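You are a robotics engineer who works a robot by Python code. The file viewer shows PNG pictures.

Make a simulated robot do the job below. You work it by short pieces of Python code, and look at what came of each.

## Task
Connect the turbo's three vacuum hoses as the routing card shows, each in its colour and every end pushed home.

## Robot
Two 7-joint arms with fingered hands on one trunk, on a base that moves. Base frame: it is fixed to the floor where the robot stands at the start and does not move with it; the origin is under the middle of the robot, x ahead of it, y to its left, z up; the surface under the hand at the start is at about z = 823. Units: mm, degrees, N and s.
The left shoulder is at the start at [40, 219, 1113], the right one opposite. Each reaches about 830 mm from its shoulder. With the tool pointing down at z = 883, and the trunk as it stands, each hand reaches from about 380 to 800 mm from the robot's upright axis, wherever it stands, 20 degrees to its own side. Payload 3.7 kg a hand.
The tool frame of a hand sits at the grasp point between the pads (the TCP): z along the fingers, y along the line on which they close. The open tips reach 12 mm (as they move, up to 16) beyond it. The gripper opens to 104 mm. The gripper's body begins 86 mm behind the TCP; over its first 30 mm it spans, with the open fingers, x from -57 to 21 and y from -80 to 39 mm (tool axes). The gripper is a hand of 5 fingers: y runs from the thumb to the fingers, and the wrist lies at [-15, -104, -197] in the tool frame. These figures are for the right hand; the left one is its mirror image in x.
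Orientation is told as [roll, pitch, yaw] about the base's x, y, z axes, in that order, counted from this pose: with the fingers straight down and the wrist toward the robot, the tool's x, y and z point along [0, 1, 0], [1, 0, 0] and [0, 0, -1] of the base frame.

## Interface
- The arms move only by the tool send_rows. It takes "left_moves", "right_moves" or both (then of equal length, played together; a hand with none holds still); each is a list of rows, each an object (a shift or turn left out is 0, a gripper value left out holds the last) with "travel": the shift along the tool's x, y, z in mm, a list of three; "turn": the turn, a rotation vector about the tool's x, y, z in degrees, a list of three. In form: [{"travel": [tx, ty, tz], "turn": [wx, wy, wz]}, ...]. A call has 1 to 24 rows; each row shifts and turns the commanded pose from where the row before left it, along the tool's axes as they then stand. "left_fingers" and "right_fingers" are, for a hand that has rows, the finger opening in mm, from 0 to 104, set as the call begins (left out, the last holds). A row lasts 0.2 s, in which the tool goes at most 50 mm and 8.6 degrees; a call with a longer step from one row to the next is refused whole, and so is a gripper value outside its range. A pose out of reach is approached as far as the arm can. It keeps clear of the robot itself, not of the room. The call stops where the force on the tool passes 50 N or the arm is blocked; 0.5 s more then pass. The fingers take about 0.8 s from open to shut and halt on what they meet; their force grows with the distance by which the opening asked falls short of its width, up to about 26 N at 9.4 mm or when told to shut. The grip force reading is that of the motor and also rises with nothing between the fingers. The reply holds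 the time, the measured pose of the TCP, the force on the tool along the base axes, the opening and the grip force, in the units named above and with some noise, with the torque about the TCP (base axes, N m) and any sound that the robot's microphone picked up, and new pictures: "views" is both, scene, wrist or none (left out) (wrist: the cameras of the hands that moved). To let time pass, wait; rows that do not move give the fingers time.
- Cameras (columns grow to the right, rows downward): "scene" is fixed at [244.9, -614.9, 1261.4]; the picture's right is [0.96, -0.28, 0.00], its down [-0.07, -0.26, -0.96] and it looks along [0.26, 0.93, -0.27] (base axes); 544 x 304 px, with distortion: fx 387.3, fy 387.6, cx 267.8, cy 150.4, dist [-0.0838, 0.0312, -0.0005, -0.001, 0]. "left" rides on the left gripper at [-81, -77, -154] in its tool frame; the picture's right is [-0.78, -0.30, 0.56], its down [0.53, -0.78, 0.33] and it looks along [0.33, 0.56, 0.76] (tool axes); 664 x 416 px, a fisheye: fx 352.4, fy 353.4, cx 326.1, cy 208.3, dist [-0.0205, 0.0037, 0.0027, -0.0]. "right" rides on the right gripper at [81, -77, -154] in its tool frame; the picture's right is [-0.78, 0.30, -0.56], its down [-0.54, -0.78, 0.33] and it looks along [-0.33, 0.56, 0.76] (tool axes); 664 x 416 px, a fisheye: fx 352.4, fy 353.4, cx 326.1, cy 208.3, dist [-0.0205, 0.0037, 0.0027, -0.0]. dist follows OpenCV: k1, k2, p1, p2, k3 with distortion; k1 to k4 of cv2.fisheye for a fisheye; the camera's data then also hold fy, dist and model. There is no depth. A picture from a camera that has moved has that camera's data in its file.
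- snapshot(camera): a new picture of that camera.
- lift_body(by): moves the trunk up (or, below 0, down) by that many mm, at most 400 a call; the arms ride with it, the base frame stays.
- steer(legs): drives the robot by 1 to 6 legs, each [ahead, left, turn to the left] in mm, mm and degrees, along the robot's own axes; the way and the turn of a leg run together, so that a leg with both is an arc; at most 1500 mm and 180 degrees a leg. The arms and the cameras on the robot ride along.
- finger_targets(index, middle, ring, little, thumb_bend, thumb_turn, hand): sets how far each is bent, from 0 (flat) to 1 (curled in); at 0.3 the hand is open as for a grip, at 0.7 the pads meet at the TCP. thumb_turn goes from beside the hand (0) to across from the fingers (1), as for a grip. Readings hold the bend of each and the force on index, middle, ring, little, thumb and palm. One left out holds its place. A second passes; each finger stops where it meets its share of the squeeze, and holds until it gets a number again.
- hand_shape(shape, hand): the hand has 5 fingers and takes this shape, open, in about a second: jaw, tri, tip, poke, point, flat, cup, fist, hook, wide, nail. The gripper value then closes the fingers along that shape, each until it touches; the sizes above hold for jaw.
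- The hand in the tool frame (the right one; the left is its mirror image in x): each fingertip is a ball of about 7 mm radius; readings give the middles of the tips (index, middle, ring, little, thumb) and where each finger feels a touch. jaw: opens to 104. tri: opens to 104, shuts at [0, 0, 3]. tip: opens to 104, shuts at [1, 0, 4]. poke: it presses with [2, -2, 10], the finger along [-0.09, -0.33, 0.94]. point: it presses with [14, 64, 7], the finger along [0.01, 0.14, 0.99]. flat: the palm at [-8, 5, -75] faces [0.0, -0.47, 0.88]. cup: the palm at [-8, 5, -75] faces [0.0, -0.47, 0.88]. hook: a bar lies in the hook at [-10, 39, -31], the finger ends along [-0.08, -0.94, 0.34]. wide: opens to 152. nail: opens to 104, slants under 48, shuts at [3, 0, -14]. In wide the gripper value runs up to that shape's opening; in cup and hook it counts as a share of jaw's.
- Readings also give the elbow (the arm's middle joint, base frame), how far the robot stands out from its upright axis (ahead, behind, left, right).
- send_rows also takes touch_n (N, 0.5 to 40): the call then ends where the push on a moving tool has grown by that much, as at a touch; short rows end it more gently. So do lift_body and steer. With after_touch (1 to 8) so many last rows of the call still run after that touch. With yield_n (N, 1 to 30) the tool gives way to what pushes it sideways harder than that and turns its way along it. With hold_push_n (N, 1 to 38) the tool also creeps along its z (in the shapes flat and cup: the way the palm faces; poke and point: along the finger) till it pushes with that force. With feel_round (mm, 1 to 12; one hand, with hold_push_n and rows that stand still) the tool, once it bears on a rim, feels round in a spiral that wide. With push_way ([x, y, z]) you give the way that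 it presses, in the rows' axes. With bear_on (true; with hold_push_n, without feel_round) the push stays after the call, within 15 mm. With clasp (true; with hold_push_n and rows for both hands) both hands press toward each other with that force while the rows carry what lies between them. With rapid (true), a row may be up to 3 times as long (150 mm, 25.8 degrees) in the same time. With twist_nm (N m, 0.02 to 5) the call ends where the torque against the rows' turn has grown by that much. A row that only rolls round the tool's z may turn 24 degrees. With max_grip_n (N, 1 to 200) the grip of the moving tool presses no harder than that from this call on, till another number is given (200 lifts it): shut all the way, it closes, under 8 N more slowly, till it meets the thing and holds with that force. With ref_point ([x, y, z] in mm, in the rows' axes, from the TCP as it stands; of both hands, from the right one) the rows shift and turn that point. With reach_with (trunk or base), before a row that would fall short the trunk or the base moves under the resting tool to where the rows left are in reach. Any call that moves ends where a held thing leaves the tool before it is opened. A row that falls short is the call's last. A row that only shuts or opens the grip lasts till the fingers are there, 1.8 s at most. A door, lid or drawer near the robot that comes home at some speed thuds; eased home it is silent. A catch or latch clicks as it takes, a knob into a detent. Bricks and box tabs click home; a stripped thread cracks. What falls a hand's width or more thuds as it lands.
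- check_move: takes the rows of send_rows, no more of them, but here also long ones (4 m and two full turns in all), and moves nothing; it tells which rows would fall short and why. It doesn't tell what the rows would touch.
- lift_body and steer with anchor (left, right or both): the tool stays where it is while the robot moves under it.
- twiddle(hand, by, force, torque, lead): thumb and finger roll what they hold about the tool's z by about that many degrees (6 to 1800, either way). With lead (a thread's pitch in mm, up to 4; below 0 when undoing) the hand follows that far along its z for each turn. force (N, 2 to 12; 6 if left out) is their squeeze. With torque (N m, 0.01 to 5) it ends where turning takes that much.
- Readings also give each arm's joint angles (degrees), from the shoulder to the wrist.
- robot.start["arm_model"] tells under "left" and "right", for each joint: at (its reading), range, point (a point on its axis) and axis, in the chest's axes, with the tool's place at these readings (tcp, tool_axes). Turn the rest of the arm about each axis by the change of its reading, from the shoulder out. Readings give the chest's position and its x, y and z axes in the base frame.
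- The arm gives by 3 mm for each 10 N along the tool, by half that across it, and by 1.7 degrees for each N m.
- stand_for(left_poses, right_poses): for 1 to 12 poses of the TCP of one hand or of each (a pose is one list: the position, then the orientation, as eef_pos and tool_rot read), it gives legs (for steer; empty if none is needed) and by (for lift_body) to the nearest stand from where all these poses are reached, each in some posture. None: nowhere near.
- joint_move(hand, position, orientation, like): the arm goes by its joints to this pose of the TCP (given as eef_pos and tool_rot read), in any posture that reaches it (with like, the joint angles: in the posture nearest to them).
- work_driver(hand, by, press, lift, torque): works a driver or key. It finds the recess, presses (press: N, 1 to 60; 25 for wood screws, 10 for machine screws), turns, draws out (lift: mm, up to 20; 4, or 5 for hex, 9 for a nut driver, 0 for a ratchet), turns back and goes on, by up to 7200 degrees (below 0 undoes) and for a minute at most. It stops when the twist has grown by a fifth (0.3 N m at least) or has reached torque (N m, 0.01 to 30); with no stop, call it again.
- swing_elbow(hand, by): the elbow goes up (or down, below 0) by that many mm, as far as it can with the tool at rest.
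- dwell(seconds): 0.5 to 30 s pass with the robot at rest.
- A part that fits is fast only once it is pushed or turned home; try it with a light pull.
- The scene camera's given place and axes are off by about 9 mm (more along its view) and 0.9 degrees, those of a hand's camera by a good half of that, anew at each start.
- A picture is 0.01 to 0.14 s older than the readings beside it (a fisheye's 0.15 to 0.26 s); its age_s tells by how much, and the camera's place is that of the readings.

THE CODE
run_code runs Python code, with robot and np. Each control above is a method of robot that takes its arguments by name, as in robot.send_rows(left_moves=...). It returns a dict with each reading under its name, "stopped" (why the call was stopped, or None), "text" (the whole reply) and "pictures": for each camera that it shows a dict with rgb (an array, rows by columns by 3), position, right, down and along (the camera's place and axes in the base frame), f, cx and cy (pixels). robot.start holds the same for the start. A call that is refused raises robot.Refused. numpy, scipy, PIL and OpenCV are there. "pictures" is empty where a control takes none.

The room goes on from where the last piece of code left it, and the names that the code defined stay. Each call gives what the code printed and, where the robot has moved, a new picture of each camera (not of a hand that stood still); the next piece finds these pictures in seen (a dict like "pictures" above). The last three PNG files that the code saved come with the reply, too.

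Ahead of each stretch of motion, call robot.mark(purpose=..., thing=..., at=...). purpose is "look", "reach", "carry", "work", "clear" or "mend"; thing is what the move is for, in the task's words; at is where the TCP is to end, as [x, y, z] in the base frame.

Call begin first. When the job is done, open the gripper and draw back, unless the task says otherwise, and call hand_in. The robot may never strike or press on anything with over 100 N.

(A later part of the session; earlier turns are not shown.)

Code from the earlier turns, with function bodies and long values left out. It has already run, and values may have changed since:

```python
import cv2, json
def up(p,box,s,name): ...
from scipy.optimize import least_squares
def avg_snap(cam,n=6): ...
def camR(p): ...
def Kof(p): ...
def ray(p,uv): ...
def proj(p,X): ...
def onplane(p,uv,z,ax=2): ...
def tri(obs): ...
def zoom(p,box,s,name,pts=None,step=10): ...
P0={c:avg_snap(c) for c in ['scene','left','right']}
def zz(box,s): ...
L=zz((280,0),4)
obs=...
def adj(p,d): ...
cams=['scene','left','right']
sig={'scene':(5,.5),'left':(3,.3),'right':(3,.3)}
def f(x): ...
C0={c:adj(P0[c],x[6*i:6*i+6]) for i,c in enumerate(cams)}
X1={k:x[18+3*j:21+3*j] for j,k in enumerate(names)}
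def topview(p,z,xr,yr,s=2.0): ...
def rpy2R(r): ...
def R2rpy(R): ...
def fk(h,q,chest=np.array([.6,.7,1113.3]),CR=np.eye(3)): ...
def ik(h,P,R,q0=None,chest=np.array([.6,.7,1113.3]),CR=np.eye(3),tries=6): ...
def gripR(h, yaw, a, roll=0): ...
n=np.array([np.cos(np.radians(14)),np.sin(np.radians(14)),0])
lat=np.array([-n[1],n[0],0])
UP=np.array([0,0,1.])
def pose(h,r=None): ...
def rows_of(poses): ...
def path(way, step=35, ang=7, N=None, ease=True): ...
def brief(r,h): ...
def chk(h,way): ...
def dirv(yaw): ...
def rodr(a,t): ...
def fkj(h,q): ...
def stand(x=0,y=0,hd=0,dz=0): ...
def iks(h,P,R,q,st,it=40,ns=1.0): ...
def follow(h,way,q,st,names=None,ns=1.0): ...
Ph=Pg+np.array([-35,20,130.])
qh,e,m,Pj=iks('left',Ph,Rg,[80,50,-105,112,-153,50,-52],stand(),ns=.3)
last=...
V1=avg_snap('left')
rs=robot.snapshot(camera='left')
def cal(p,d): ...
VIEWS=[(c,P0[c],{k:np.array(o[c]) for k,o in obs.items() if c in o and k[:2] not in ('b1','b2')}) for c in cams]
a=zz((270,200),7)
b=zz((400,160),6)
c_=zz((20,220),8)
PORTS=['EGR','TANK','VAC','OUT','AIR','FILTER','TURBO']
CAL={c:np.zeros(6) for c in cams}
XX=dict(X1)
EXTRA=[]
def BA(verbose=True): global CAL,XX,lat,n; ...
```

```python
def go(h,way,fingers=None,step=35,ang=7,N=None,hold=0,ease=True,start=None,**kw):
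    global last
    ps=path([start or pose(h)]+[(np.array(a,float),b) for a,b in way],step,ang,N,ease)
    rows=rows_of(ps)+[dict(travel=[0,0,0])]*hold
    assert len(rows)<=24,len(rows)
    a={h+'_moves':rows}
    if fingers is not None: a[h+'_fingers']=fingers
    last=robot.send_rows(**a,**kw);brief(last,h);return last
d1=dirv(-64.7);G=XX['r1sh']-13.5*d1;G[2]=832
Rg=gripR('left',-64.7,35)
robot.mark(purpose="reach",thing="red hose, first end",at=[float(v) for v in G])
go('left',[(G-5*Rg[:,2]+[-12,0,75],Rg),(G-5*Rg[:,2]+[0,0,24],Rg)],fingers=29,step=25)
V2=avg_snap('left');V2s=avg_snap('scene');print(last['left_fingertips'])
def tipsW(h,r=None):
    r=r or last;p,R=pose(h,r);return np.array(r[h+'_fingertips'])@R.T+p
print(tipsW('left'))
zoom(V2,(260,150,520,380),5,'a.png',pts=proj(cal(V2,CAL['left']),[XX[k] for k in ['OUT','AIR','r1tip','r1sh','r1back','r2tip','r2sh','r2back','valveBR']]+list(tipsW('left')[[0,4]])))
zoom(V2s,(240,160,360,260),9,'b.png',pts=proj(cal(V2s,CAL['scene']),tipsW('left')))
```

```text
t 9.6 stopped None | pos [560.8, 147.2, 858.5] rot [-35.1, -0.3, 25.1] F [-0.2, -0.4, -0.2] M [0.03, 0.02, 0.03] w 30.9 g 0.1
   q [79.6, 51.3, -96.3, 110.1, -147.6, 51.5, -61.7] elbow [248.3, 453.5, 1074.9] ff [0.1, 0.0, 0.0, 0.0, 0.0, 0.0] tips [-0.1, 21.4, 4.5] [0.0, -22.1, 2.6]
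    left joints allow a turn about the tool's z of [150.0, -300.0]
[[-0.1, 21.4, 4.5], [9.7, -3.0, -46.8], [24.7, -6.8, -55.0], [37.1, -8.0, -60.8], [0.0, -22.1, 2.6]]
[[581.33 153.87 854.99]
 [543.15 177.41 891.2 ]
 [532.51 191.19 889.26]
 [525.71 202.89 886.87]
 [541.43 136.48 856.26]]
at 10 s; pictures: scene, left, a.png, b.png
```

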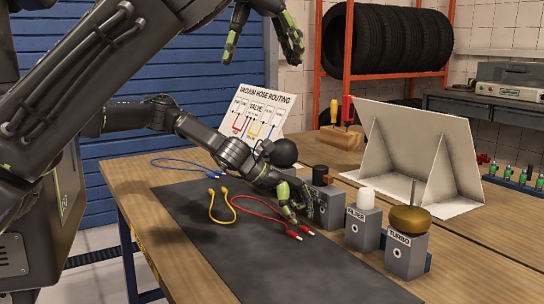

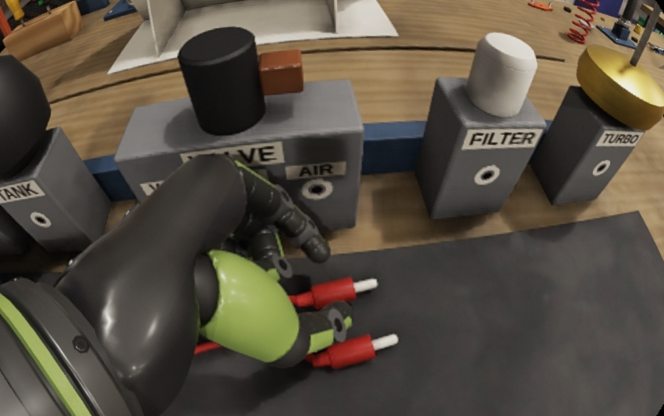

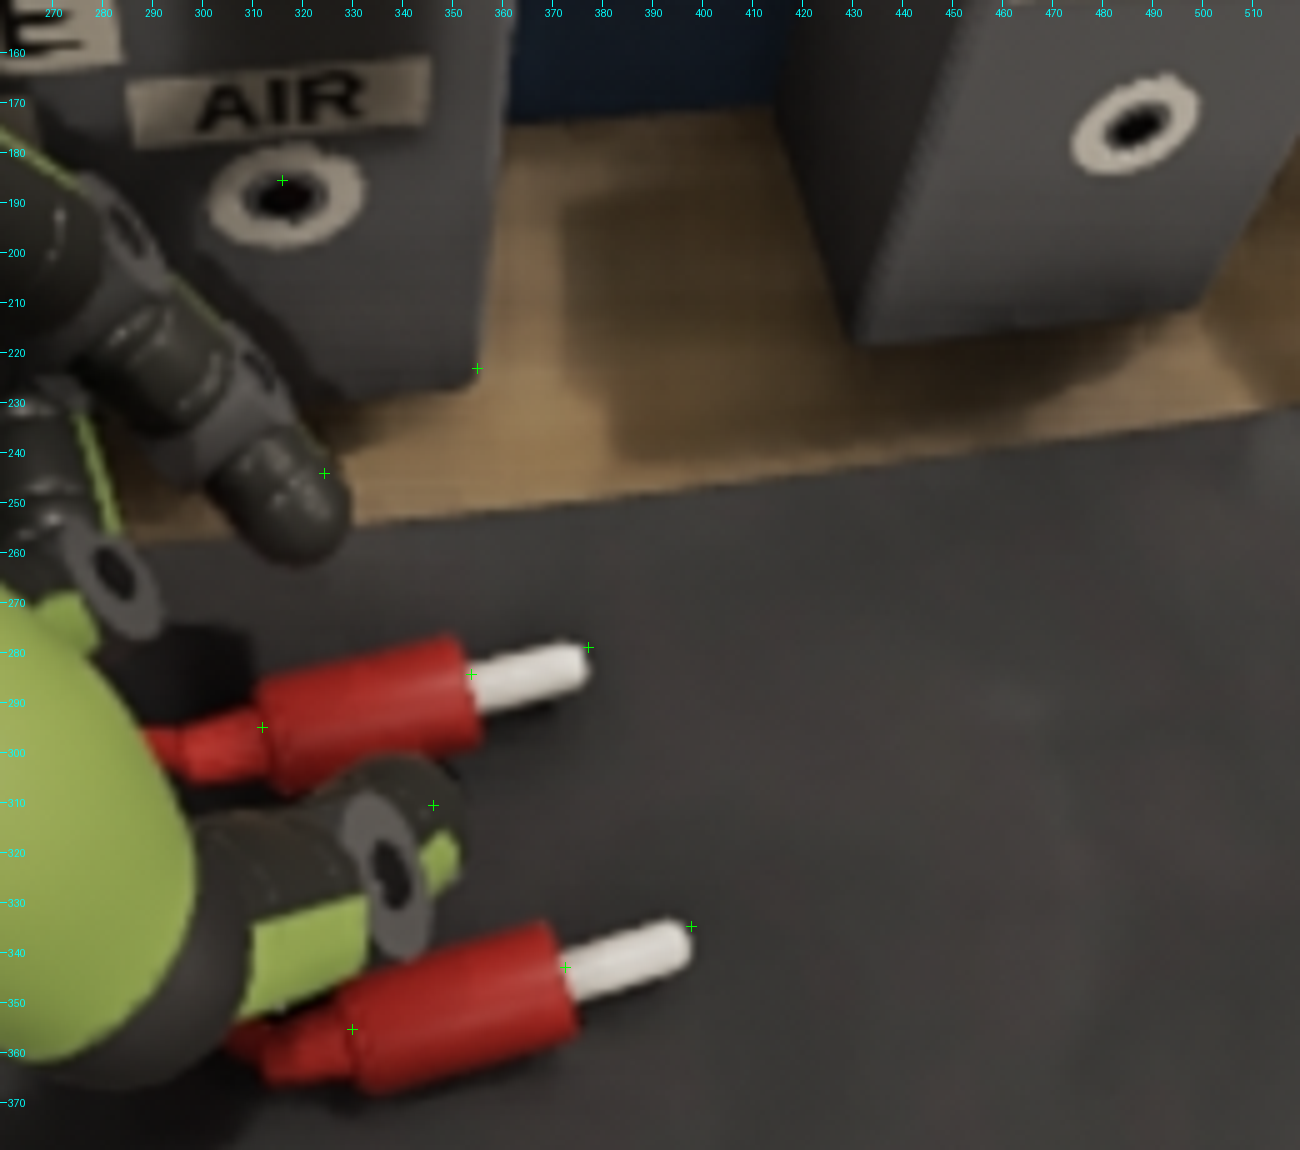

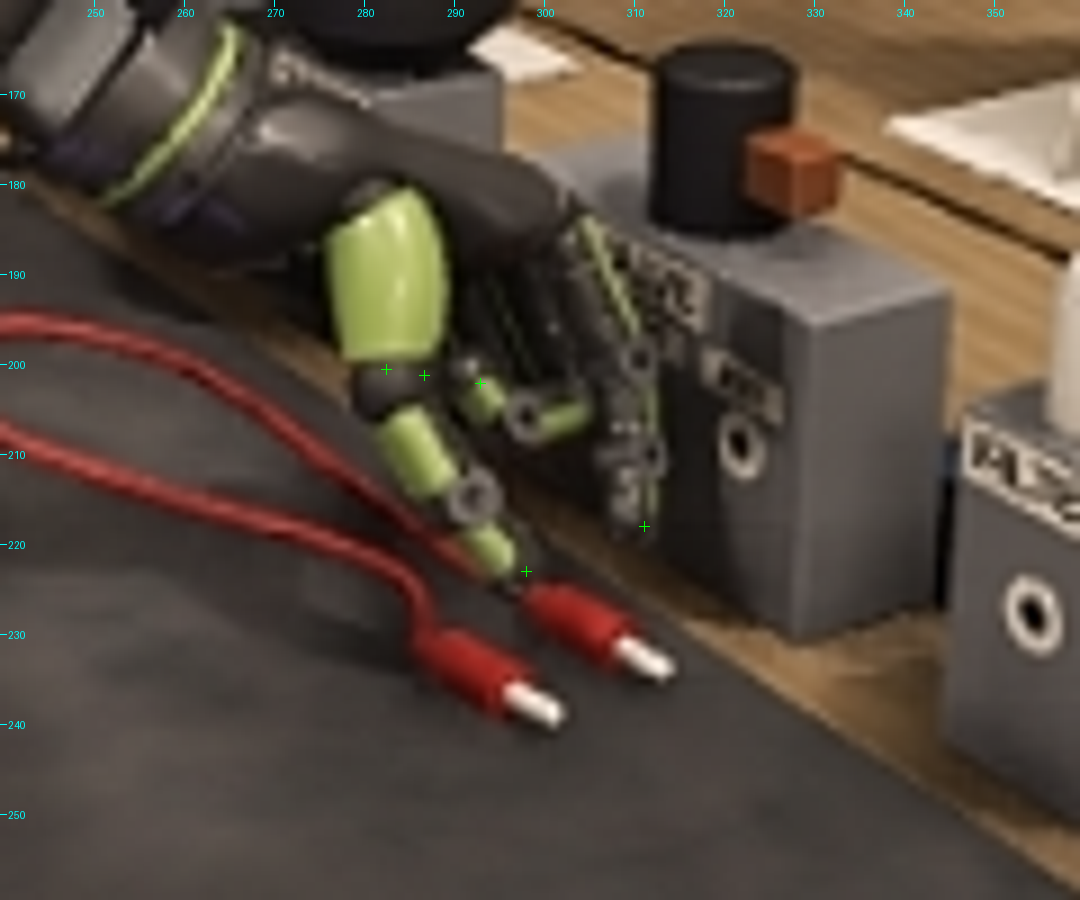

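```python
a=zz((260,150),5);b=zz((240,160),9)
def ring_center(p,uv,rad=14):
    # centre of the dark hole inside the light ring
    g=p['rgb'].astype(float).mean(2);u,v=uv
    for it in range(4):
        U,V=np.meshgrid(np.arange(int(u)-rad,int(u)+rad+2),np.arange(int(v)-rad,int(v)+rad+2))
        ok=(U>=0)&(V>=0)&(U<g.shape[1])&(V<g.shape[0]);U,V=U[ok],V[ok];w=g[V,U];m=np.hypot(U-u,V-v)<rad
        lo,hi=np.percentile(w[m],30),np.percentile(w[m],95);ww=np.clip((w-lo)/(hi-lo)-.3,0,.4)*m
        u,v=(U*ww).sum()/ww.sum(),(V*ww).sum()/ww.sum()
    return np.array([u,v])
zoom(V2,(0,190,80,250),8,'a.png');zoom(V2,(570,140,650,230),8,'b.png')
ob=dict(AIR=a(287,196),FILTER=a(1135,124),r1tip=a(589,663),r1sh=a(470,690),r1back=a(268,738),r2tip=a(691,940),r2sh=a(565,979),r2back=a(355,1040),valveBR=a(476,388),filterBR=a(1199,306),TANK=ring_center(V2,(41,219),13),TURBO=ring_center(V2,(602,168),12))
print(ob['TANK'],ob['TURBO'])
VIEWS.append(('left',V2,{k:np.array(v) for k,v in ob.items()}))
tw=tipsW('left')[[0,4]]
EXTRA.append(lambda D,X,tw=tw,uv=np.array([a(297,511),a(402,813)]):((proj(cal(V2,D['left']),tw)-uv)/1.5).ravel())
EXTRA.append(lambda D,X,tw=tw,uv=np.array([b(627,510),b(499,563)]):((proj(cal(V2s,D['scene']),tw)-uv)/1.0).ravel())
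BA()
print(EXTRA[0](CAL,XX)*1.5,EXTRA[1](CAL,XX))
```

```text
[ 39.83 219.01] [601.03 167.28]
rms 0.5088265781868707 row yaw 13.987246645621259
{'scene': array([ 5.59,  2.17, -9.6 , -0.25,  0.45,  0.19]), 'left': array([ 2.03, -4.5 , -2.27,  0.32, -0.38, -0.  ]), 'right': array([ 2.4 ,  0.12,  0.28, -0.01,  0.04, -0.02])}
AIR [614.73 159.78 869.59]
EGR [538.39 466.22 869.6 ]
FILTER [642.55  48.24 869.62]
OUT [603.82 203.69 869.61]
TANK [562.71 368.6  869.6 ]
TURBO [671.66 -68.77 869.6 ]
VAC [592.91 247.38 869.6 ]
filterBR [650.56  18.52 822.23]
matFL [479.48 615.55 820.27]
matFR [ 673.09 -160.77  821.49]
matNL [209.16 545.53 823.06]
r1back [559.05 154.95 833.78]
r1sh [570.18 130.89 830.85]
r1tip [576.39 116.16 829.27]
r2back [523.06 139.2  833.06]
r2sh [533.72 115.71 831.41]
r2tip [540.27 101.   830.52]
tankBR [571.6  340.06 821.35]
turboBR [680.13 -98.6  821.97]
valveBL [587.92 271.91 822.88]
valveBR [622.26 134.74 821.02]
valveTR [621.72 133.63 914.83]
[ 0.19 -3.6   0.33  3.1 ] [ 0.41  1.03  1.53 -0.  ]
at 10 s; pictures: a.png, b.png
```

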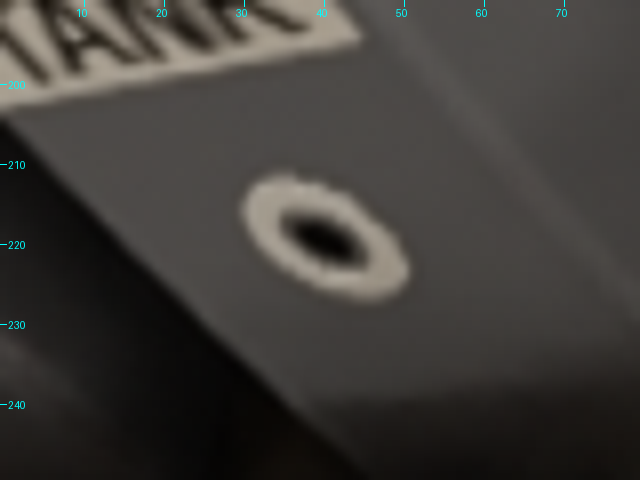

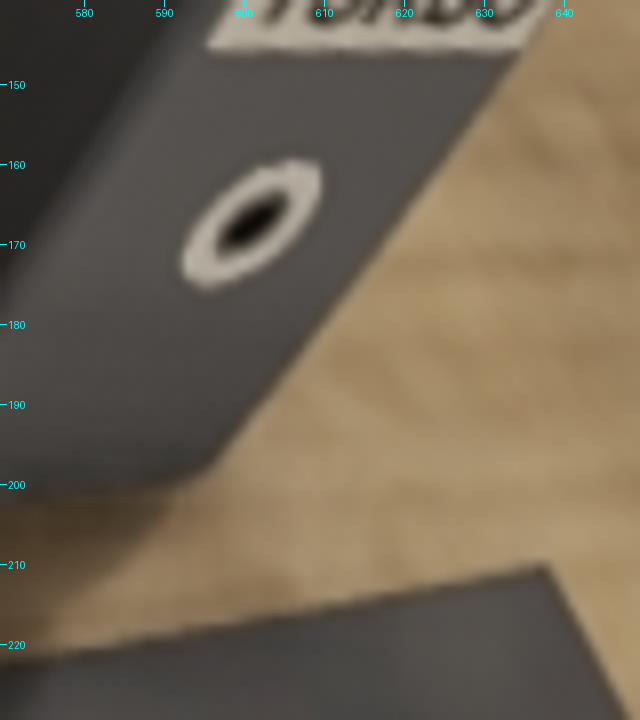

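```python
d1=XX['r1tip']-XX['r1back'];yw=np.degrees(np.arctan2(d1[1],d1[0]));print(yw);d1=dirv(yw)
G=XX['r1sh']-13.5*d1;G[2]=830.5;Rg=gripR('left',yw,35);Pt=G-3.7*Rg[:,2];print(Pt)
go('left',[(Pt+[0,0,10],Rg),(Pt+[0,0,-2.5],Rg)],step=4,touch_n=2.5)
print(tipsW('left')[[0,4]])
V3=avg_snap('left',3);zoom(V3,(260,200,460,380),5,'a.png')
```

```text
-65.91804904764923
[563.81 145.15 833.53]
t 11.8 stopped stopped in row 9 (left hand): the force on the tool changed by as much as was asked; the commanded pose now lies on the row's line, as far along as the tool got | pos [562.0, 146.1, 835.0] rot [-34.8, 0.5, 24.1] F [-0.1, -0.1, 1.0] M [-0.04, 0.04, -0.02] w 29.0 g 0.1
   q [77.1, 50.1, -96.8, 107.2, -149.2, 48.6, -62.1] elbow [253.1, 451.9, 1064.8] ff [0.0, 0.0, 0.0, 0.0, 0.8, 0.0] tips [-0.1, 21.4, 4.5] [0.2, -22.8, 3.4]
    left_touch [None, None, None, None, [4.7, -25.1, 11.6]]
    left joints allow a turn about the tool's z of [150.0, -300.0]
    stopped in row 9 (left hand) the force on the tool changed by as much as was asked; the commanded pose now lies on the row's line, as far along as the tool got
[[582.59 152.41 831.18]
 [541.89 135.16 832.29]]
at 12 s; pictures: scene, left, a.png
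```

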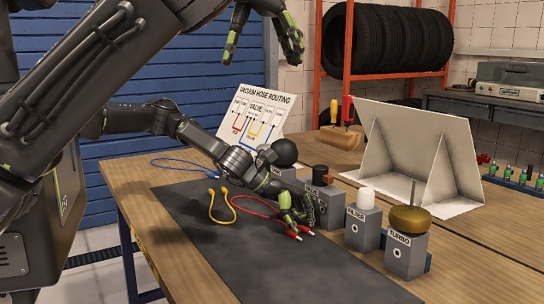

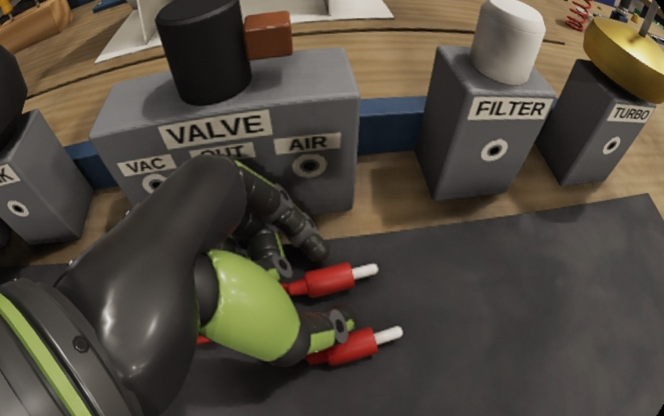

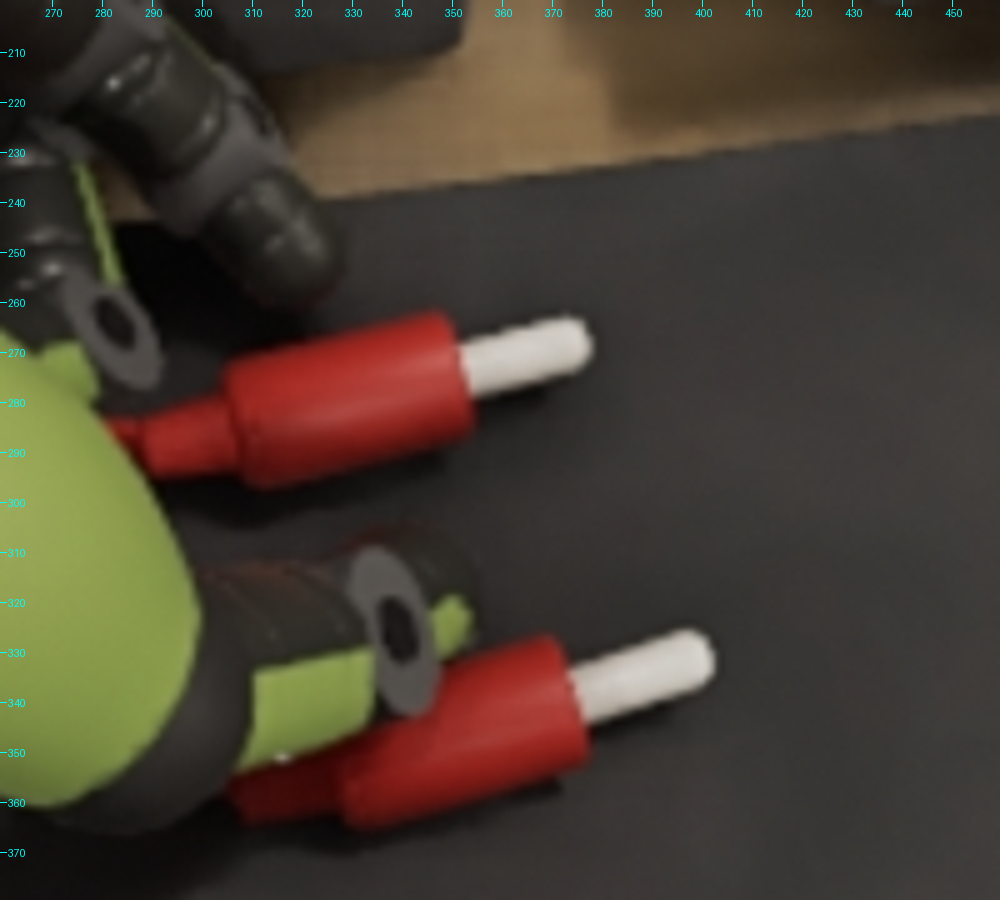

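```python
last=robot.send_rows(left_moves=[dict(travel=[0,1.5,0]),dict(travel=[0,0,0]),dict(travel=[0,0,0]),dict(travel=[0,0,0]),dict(travel=[0,0,0])],left_fingers=0);brief(last,'left')
V4=avg_snap('left',3);zoom(V4,(260,200,460,380),5,'a.png')
```

```text
t 13.3 stopped None | pos [564.1, 146.1, 835.1] rot [-34.9, 0.3, 24.1] F [0.0, -0.7, 0.6] M [-0.05, 0.01, 0.04] w 12.7 g 25.9
   q [77.2, 50.1, -96.7, 106.9, -149.1, 48.5, -62.2] elbow [253.1, 451.9, 1064.8] ff [21.0, 0.0, 0.0, 0.0, 21.6, 0.0] tips [-0.1, 11.2, 3.4] [0.7, -11.3, 1.7]
    left_mean force [-0.19, -0.1, 0.39]
    left_touch [[-0.1, 8.6, 3.4], None, None, None, [-0.7, -5.2, 2.7]]
    right_mean force [-0.2, 0.19, -0.06]
    left joints allow a turn about the tool's z of [150.0, -300.0]
at 14 s; pictures: scene, left, a.png
```

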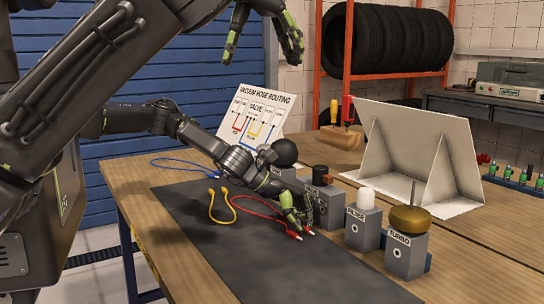

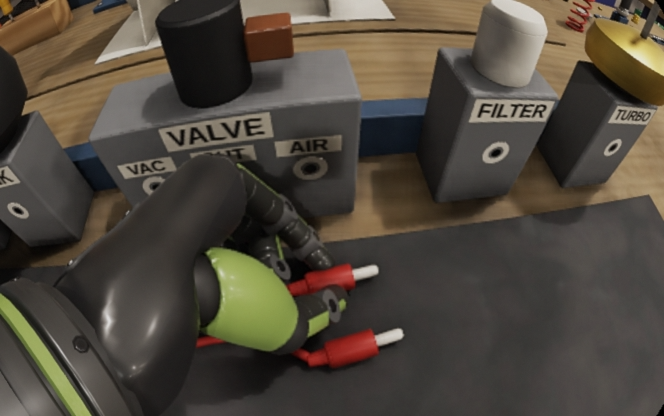

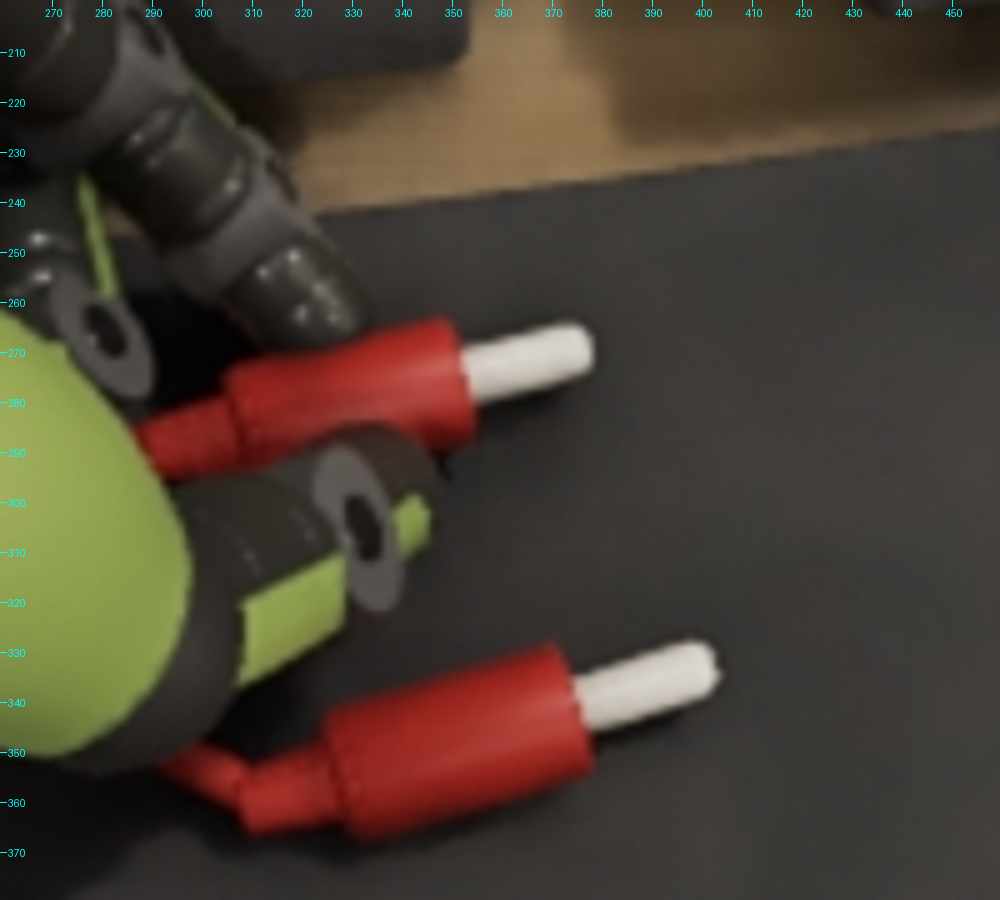

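```python
a=zz((260,200),5)
ob=dict(r1tip=a(592,345),r1sh=a(464,378),r2tip=a(716,664),r2sh=a(578,704),r2back=a(343,774),valveBR=a(466,62),TANK=ring_center(V4,(18,211),15),TURBO=ring_center(V4,(613,148),13),AIR=ring_center(V4,(310,167),19),FILTER=ring_center(V4,(496,152),17))
VIEWS.append(('left',V4,{k:np.array(v) for k,v in ob.items()}));print(ob)
BA()
p,R=pose('left');tipT=R.T@(XX['r1tip']-p);shT=R.T@(XX['r1sh']-p);print(tipT,shT,np.linalg.norm(tipT-shT))
print('ball',tri([(C0['scene'],np.array([283.,153])),(C0['left'],np.array(L(235,625)))]))
ny=np.degrees(np.arctan2(n[1],n[0]));Ri=gripR('left',ny,35,-20)
Ppre=XX['TANK']-14*n-Ri@tipT;print(Ppre)
robot.mark(purpose="carry",thing="red hose, first end to TANK",at=[float(v) for v in Ppre])
way=[(p+[-8,0,45],R),(np.array([505,260,915.]),gripR('left',-25,35,-10)),(Ppre-22*n+[0,0,8],gripR('left',ny-4,35,-19)),(Ppre,Ri)]
chk('left',way)
go('left',way,step=22,ang=6)
```

```text
{'r1tip': (377.9, 268.5), 'r1sh': (352.3, 275.1), 'r2tip': (402.7, 332.3), 'r2sh': (375.1, 340.3), 'r2back': (328.1, 354.3), 'valveBR': (352.7, 211.9), 'TANK': array([ 17.55, 210.02]), 'TURBO': array([612.4 , 147.06]), 'AIR': array([310.59, 167.47]), 'FILTER': array([495.24, 152.11])}
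rms 0.5473932819231543 row yaw 14.007436095941726
{'scene': array([ 6.27,  2.36, -8.31, -0.24,  0.4 ,  0.2 ]), 'left': array([ 2.07, -4.78, -2.12,  0.27, -0.39, -0.01]), 'right': array([ 2.24,  0.17,  0.57,  0.01,  0.  , -0.03])}
AIR [614.56 160.12 869.58]
EGR [538.11 466.51 869.58]
FILTER [642.36  48.72 869.6 ]
OUT [603.62 204.04 869.59]
TANK [562.43 368.97 869.58]
TURBO [671.48 -68.1  869.57]
VAC [592.69 247.74 869.58]
filterBR [650.37  19.09 822.23]
matFL [479.15 615.83 820.26]
matFR [ 672.98 -159.99  821.45]
matNL [208.95 545.66 823.13]
r1back [558.92 155.32 833.79]
r1sh [570.32 131.49 831.1 ]
r1tip [576.57 116.85 829.41]
r2back [523.19 139.67 832.98]
r2sh [533.75 116.15 831.36]
r2tip [539.98 101.47 830.55]
tankBR [571.36 340.4  821.35]
turboBR [679.97 -97.87 821.94]
valveBL [587.69 272.28 822.88]
valveBR [621.92 135.25 820.75]
valveTR [621.56 134.05 914.76]
[-22.81  -0.53  22.85] [-10.73  -0.27  12.37] 16.004517071944104
ball (array([581.5 , 376.5 , 952.89]), [array([-0.1,  0.1]), array([-0.1, -0.1])])
[517.41 360.24 874.69]
every row is in reach
left fingertips at the last pose, as now bent (base frame): [[517.0, 370.0, 870.0], [479.0, 361.0, 912.0], [463.0, 352.0, 910.0], [451.0, 348.0, 910.0], [521.0, 350.0, 878.0]]
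t 17.8 stopped None | pos [515.6, 362.1, 874.5] rot [-35.2, 20.1, 103.9] F [-0.6, -1.0, -0.3] M [-0.03, 0.0, -0.01] w 10.6 g 25.9
   q [79.1, 63.1, -87.1, 112.2, -131.7, 91.9, -8.5] elbow [199.3, 495.6, 1081.3] ff [21.5, 0.0, 0.1, 0.0, 22.4, 0.1] tips [-0.1, 11.2, 3.4] [-2.4, -10.0, 2.0]
    left_touch [[0.5, 8.1, 3.6], None, None, None, [0.5, -6.2, 2.6]]
    left joints allow a turn about the tool's z of [40.0, -210.0]
at 18 s; pictures: scene, left
```

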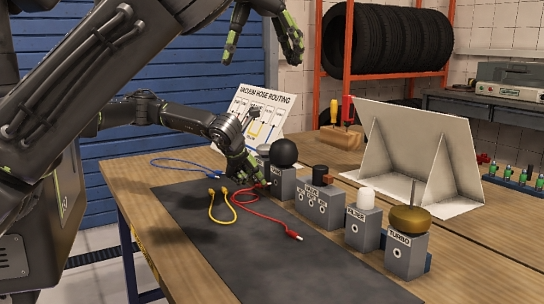

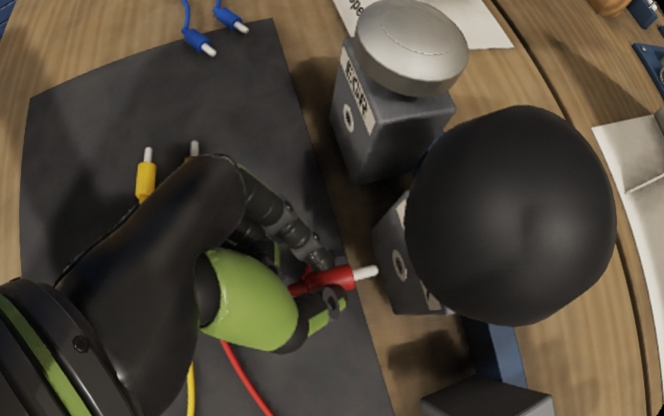

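```python
V5=avg_snap('left');V5s=avg_snap('scene',10)
p,R=pose('left');tw=p+R@tipT;sw=p+R@shT
print('tip rel port (n,lat,up)',np.array([n,lat,UP])@(tw-XX['TANK']),'sh',np.array([n,lat,UP])@(sw-XX['TANK']))
zoom(V5,(300,220,440,320),8,'a.png',pts=proj(cal(V5,CAL['left']),[XX['TANK'],tw,sw]))
zoom(V5s,(240,160,295,200),20,'b.png',pts=proj(cal(V5s,CAL['scene']),[XX['TANK'],tw,sw]))
zoom(V5,(320,80,380,150),8,'c.png',pts=proj(cal(V5,CAL['left']),[XX['EGR']]))
```

```text
tip rel port (n,lat,up) [-15.29   2.21  -0.08] sh [-31.21   3.03   1.33]
at 18 s; pictures: a.png, b.png, c.png
```

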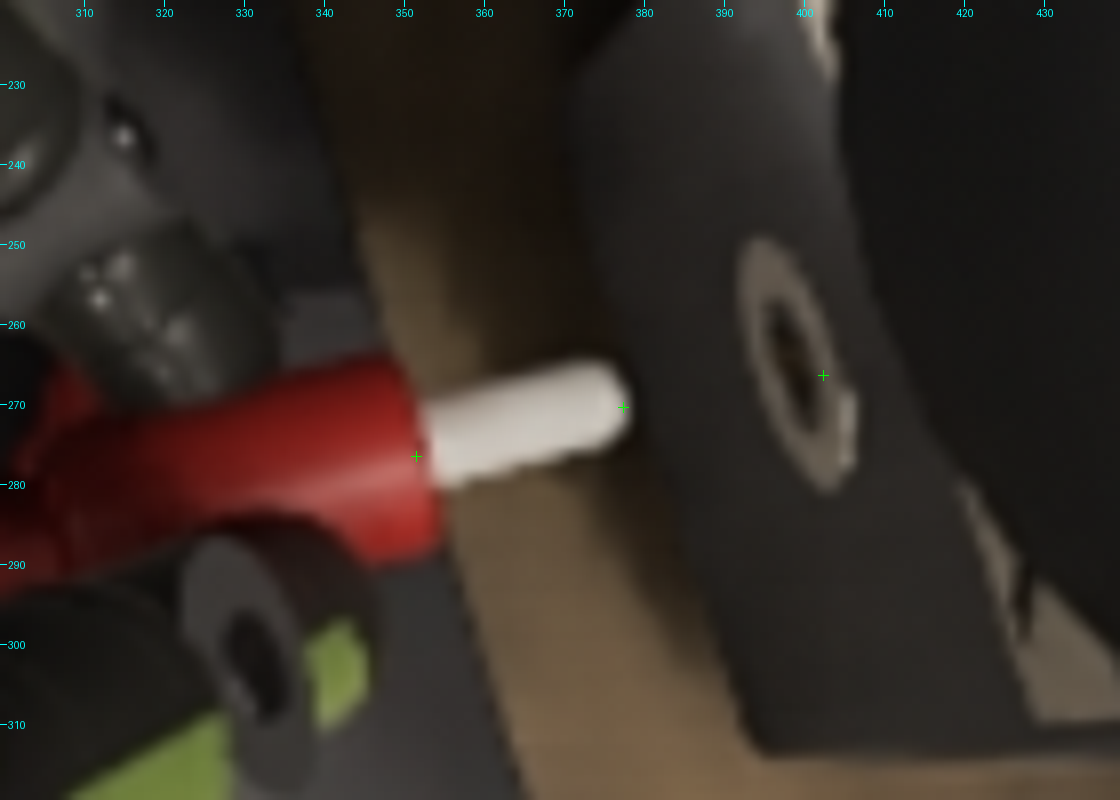

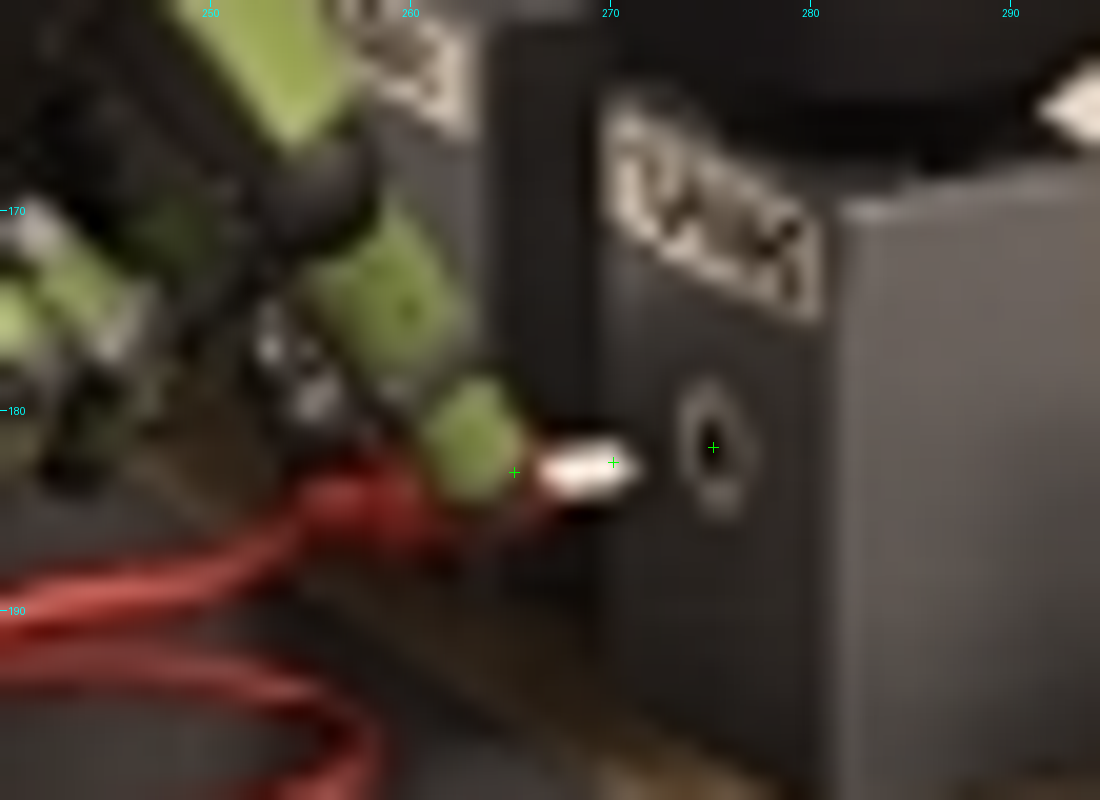

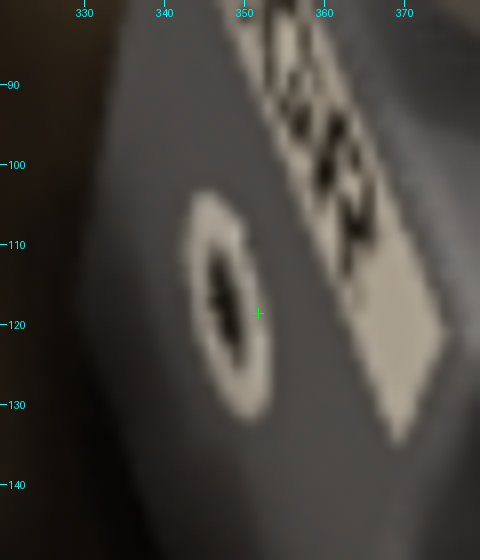

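```python
a=zz((300,220),8);b=zz((240,160),20);c_=zz((320,80),8)
VIEWS.append(('left',V5,{k:np.array(v) for k,v in dict(TANK=a(792,366),EGR=c_(227,305),matFL=(272.5,18.5),matNL=(30,98)).items()}))
BA()
def B(): return np.array([n,lat,UP])
def rel(Vh,Vs,h,uvh,uvs,porth,ports):
    ch,cs=cal(Vh,CAL[h]),cal(Vs,CAL['scene'])
    Pp,res=tri([(ch,np.array(porth)),(cs,np.array(ports))]);print('port',Pp,res)
    out=[]
    for u1,u2 in zip(uvh,uvs):
        X,res=tri([(ch,np.array(u1)),(cs,np.array(u2))]);print('  pt',X,'rel',B()@(X-Pp),res);out.append(X)
    return Pp,out
Pp,(t_,s_)=rel(V5,V5s,'left',[a(628,398),a(428,450)],[b(632,462),b(535,477)],a(792,366),b(713,447))
print('in tool',R.T@(t_-p),R.T@(s_-p))
print('from table', R.T@R, (lambda p4,R4:(R4.T@(XX['r1tip']-p4),R4.T@(XX['r1sh']-p4),R4.T@(XX['r1back']-p4)))(np.array([564.1,146.1,835.1]),rpy2R([-34.9,.3,24.1])))
```

```text
rms 0.5601367075304203 row yaw 14.080312523942737
{'scene': array([ 4.28,  3.02, -9.65, -0.2 ,  0.4 ,  0.04]), 'left': array([ 2.35, -3.88, -3.56,  0.25, -0.4 , -0.05]), 'right': array([ 2.73,  0.92, -0.5 , -0.  , -0.04, -0.11])}
AIR [612.89 159.82 870.16]
EGR [536.01 466.23 870.16]
FILTER [640.83  48.46 870.18]
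OUT [601.88 203.74 870.17]
TANK [560.53 368.52 870.16]
TURBO [670.09 -68.35 870.15]
VAC [590.9  247.43 870.16]
filterBR [648.94  18.77 822.68]
matFL [477.8  616.35 819.96]
matFR [ 671.72 -160.28  822.  ]
matNL [207.19 546.59 820.43]
r1back [557.33 154.97 834.19]
r1sh [568.75 131.14 831.51]
r1tip [575.01 116.5  829.85]
r2back [521.61 139.28 833.29]
r2sh [532.2  115.74 831.72]
r2tip [538.44 101.05 830.92]
tankBR [569.62 340.15 821.62]
turboBR [678.66 -98.15 822.43]
valveBL [586.05 272.03 823.16]
valveBR [620.38 134.95 821.16]
valveTR [619.9  133.8  915.36]
port [560.44 368.55 870.13] [array([0.1, 0. ]), array([-0.,  0.])]
  pt [547.82 366.83 869.8 ] rel [-12.66   1.4   -0.32] [array([0.1, 0. ]), array([-0.,  0.])]
  pt [532.63 363.65 870.31] rel [-28.17   2.01   0.19] [array([-0.1, -0. ]), array([ 0., -0.])]
in tool [-23.32  -1.35  23.17] [-11.03  -0.99  13.68]
from table [[ 1.  0. -0.]
 [ 0.  1.  0.]
 [-0.  0.  1.]] (array([-22.8 ,  -2.1 ,  22.33]), array([-10.7 ,  -1.85,  11.85]), array([ 9.44, -2.55, -5.46]))
at 18 s; pictures: none, as the robot has not moved
```

```python
def align(h,tip,port,dyaw=0,dpitch=0,gap=3):
    p,R=pose(h);Q=rodr(UP,np.radians(dyaw))@rodr(-lat,np.radians(dpitch))
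    return port-gap*n-Q@(tip-p),Q@R
robot.mark(purpose="work",thing="red hose end into TANK",at=[float(v) for v in XX['TANK']-14*n])
tipT=R.T@(t_-p)
Pn,Rn=align('left',t_,Pp,2,3,3)
go('left',[(Pn,Rn)],N=3,hold=2)
V6=avg_snap('left',4);V6s=avg_snap('scene',8)
p,R=pose('left');tw=p+R@tipT;print(B()@(tw-Pp))
zoom(V6,(300,220,440,320),8,'a.png',pts=proj(cal(V6,CAL['left']),[Pp,tw]))
zoom(V6s,(240,160,295,200),20,'b.png',pts=proj(cal(V6s,CAL['scene']),[Pp,tw]))
```

```text
t 18.8 stopped None | pos [526.8, 361.0, 873.1] rot [-38.2, 19.9, 104.8] F [-0.3, -1.2, 1.3] M [0.01, 0.0, 0.04] w 10.6 g 25.7
   q [78.3, 61.6, -87.4, 111.3, -134.7, 92.0, -5.3] elbow [204.6, 490.4, 1079.0] ff [21.4, 0.0, 0.1, 0.0, 22.0, 0.0] tips [-0.1, 11.2, 3.4] [-2.4, -10.0, 2.0]
    left_mean force [0.1, -0.64, 0.17]
    left_touch [[-0.2, 8.1, 3.7], None, None, None, [0.2, -5.4, 2.2]]
    right_mean force [0.26, -0.34, 0.5]
    left joints allow a turn about the tool's z of [40.0, -360.0]
[-1.78 -1.29 -0.13]
at 19 s; pictures: scene, left, a.png, b.png
```

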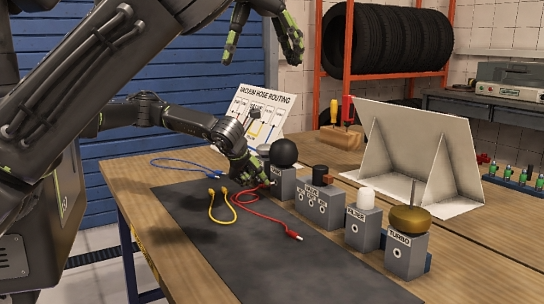

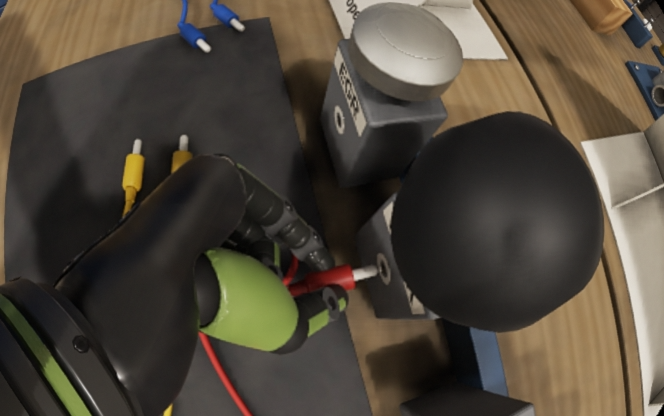

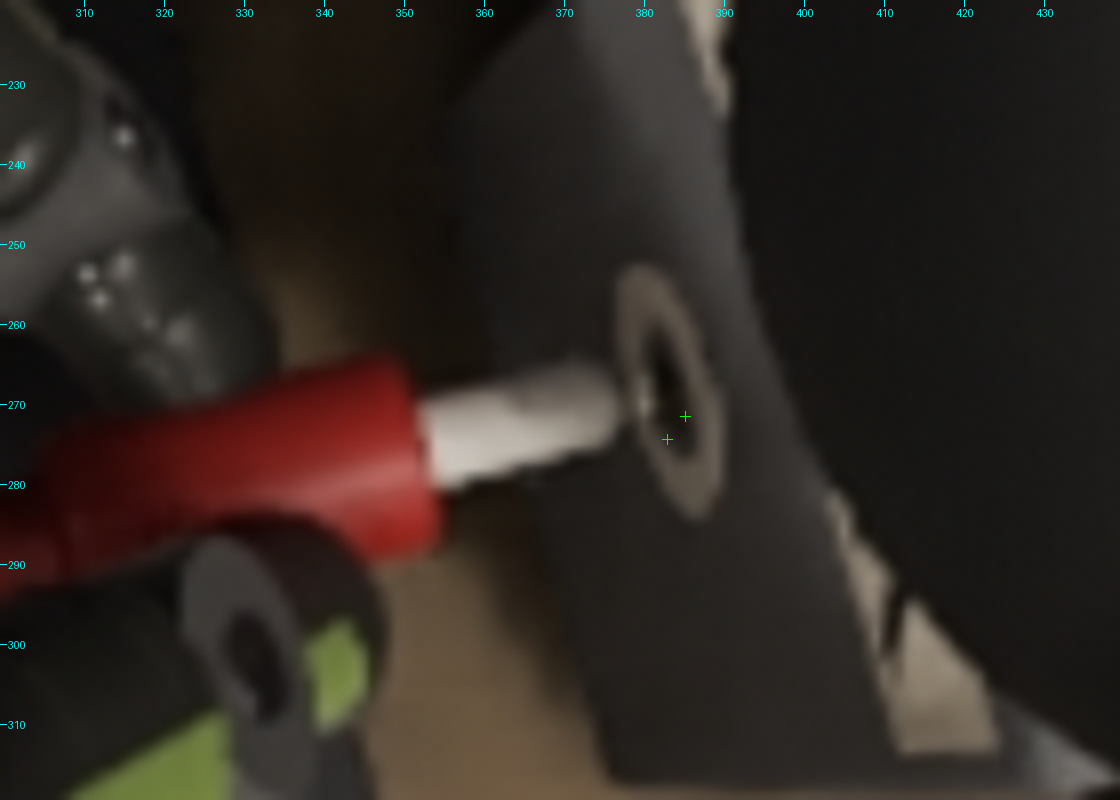

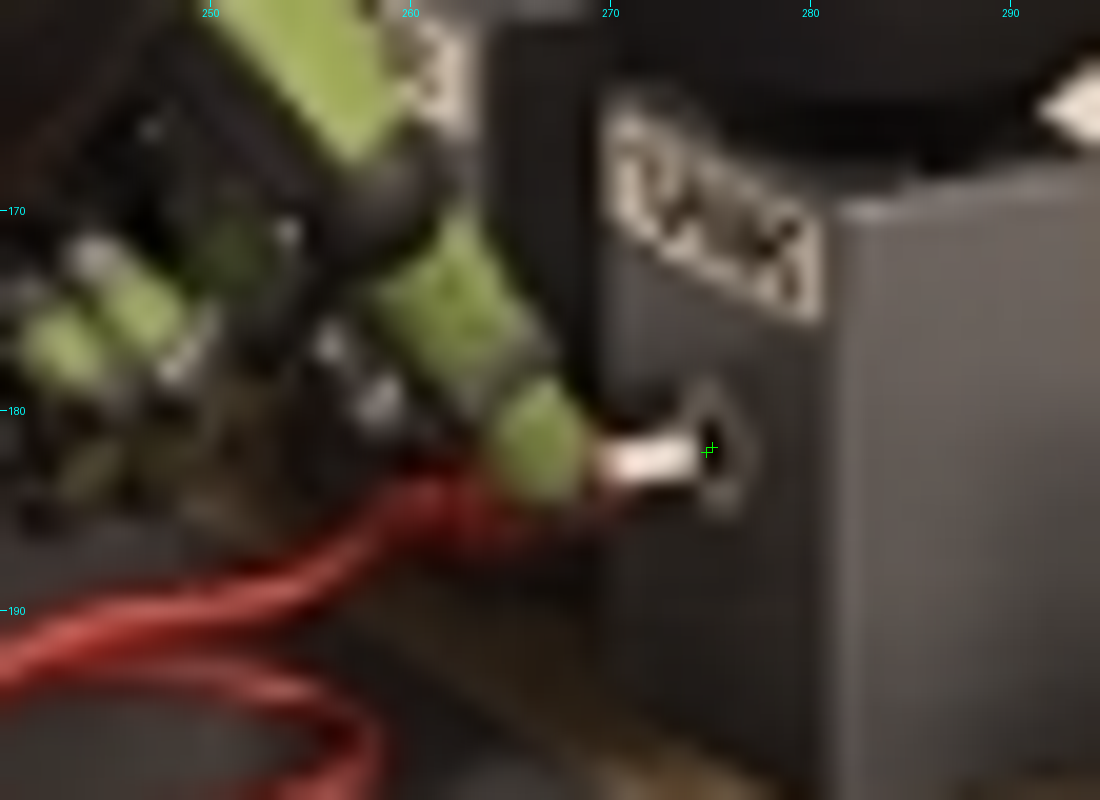

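```python
def push(h,v,N,hold=0,**kw):
    global last
    p,R=pose(h);t=R.T@np.array(v,float)/N
    last=robot.send_rows(**{h+'_moves':[dict(travel=[float(x) for x in t])]*N+[dict(travel=[0,0,0])]*hold},**kw);brief(last,h)
    print('   F(n,lat,up)',B()@np.array(last.get(h+'_mean force',last[h+'_force'])),'moved',B()@(pose(h)[0]-p));return last
p6=pose('left')[0]
push('left',20*n,12,touch_n=6)
V7=avg_snap('left',3);zoom(V7,(300,220,440,320),8,'a.png')
```

```text
t 20.6 stopped stopped in row 6 (left hand): the force on the tool changed by as much as was asked; the commanded pose now lies on the row's line, as far along as the tool got | pos [531.8, 361.4, 874.4] rot [-38.1, 20.0, 104.9] F [-0.9, -0.6, 0.0] M [0.0, 0.01, 0.03] w 10.3 g 24.5
   q [79.3, 61.0, -88.8, 110.0, -134.4, 91.1, -5.3] elbow [204.9, 487.6, 1083.3] ff [19.8, 0.0, 0.0, 0.1, 18.5, 0.0] tips [-0.3, 10.1, 3.0] [-0.6, -10.7, 1.6]
    left_touch [[-0.3, 6.4, 4.0], None, None, None, [0.5, -7.1, 3.7]]
    left joints allow a turn about the tool's z of [40.0, -360.0]
    stopped in row 6 (left hand) the force on the tool changed by as much as was asked; the commanded pose now lies on the row's line, as far along as the tool got
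   F(n,lat,up) [-1.02 -0.36  0.  ] moved [ 4.95 -0.83  1.3 ]
at 21 s; pictures: scene, left, a.png
```

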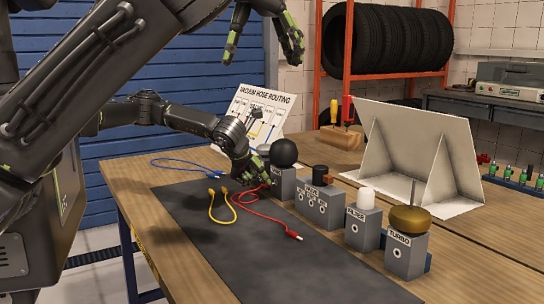

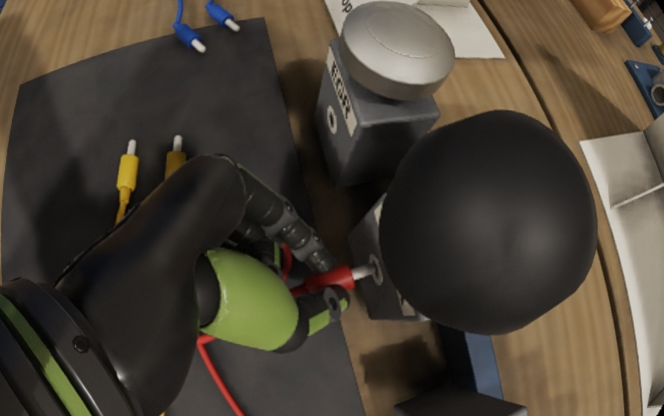

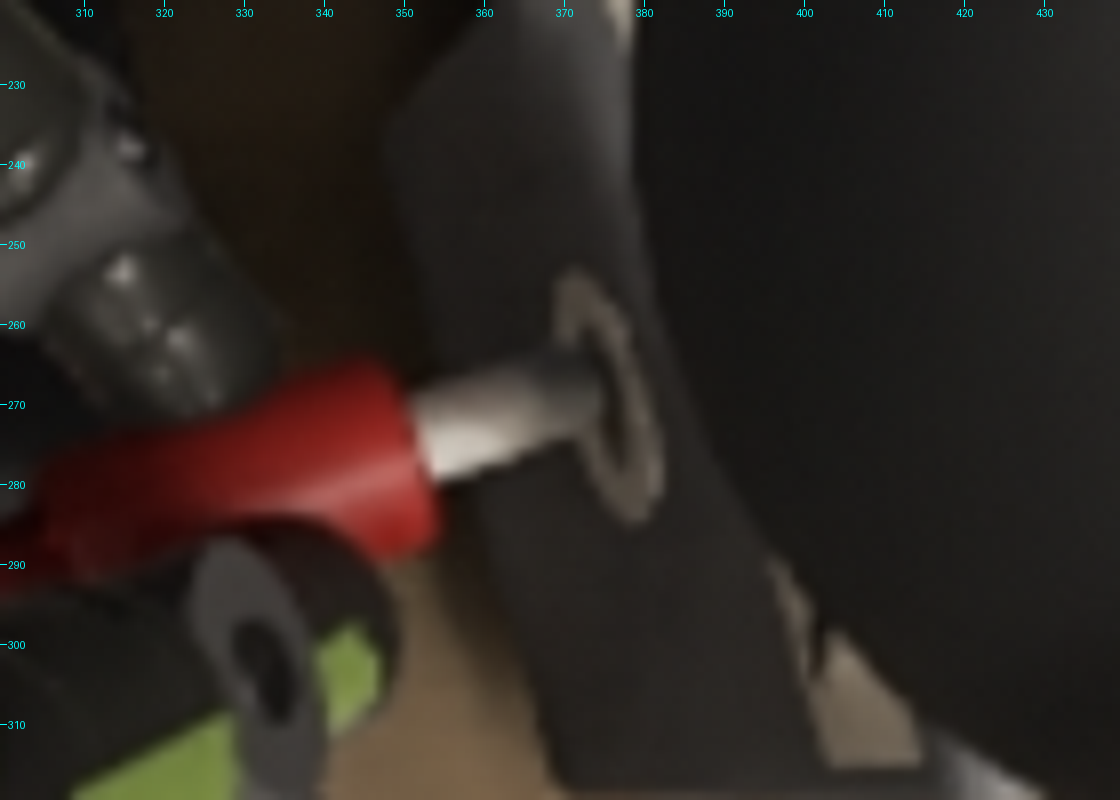

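```python
V7s=avg_snap('scene',12)
def gam(p,g=.6):
    q=dict(p);q['rgb']=(255*(p['rgb']/255.)**g).astype(np.uint8);return q
zoom(gam(V7s),(250,168,290,196),28,'a.png',step=5)
zoom(gam(V6s),(250,168,290,196),28,'b.png',step=5)
V7=avg_snap('left',8);zoom(gam(V7),(320,240,400,300),14,'c.png')
```

```text
at 21 s; pictures: a.png, b.png, c.png
```

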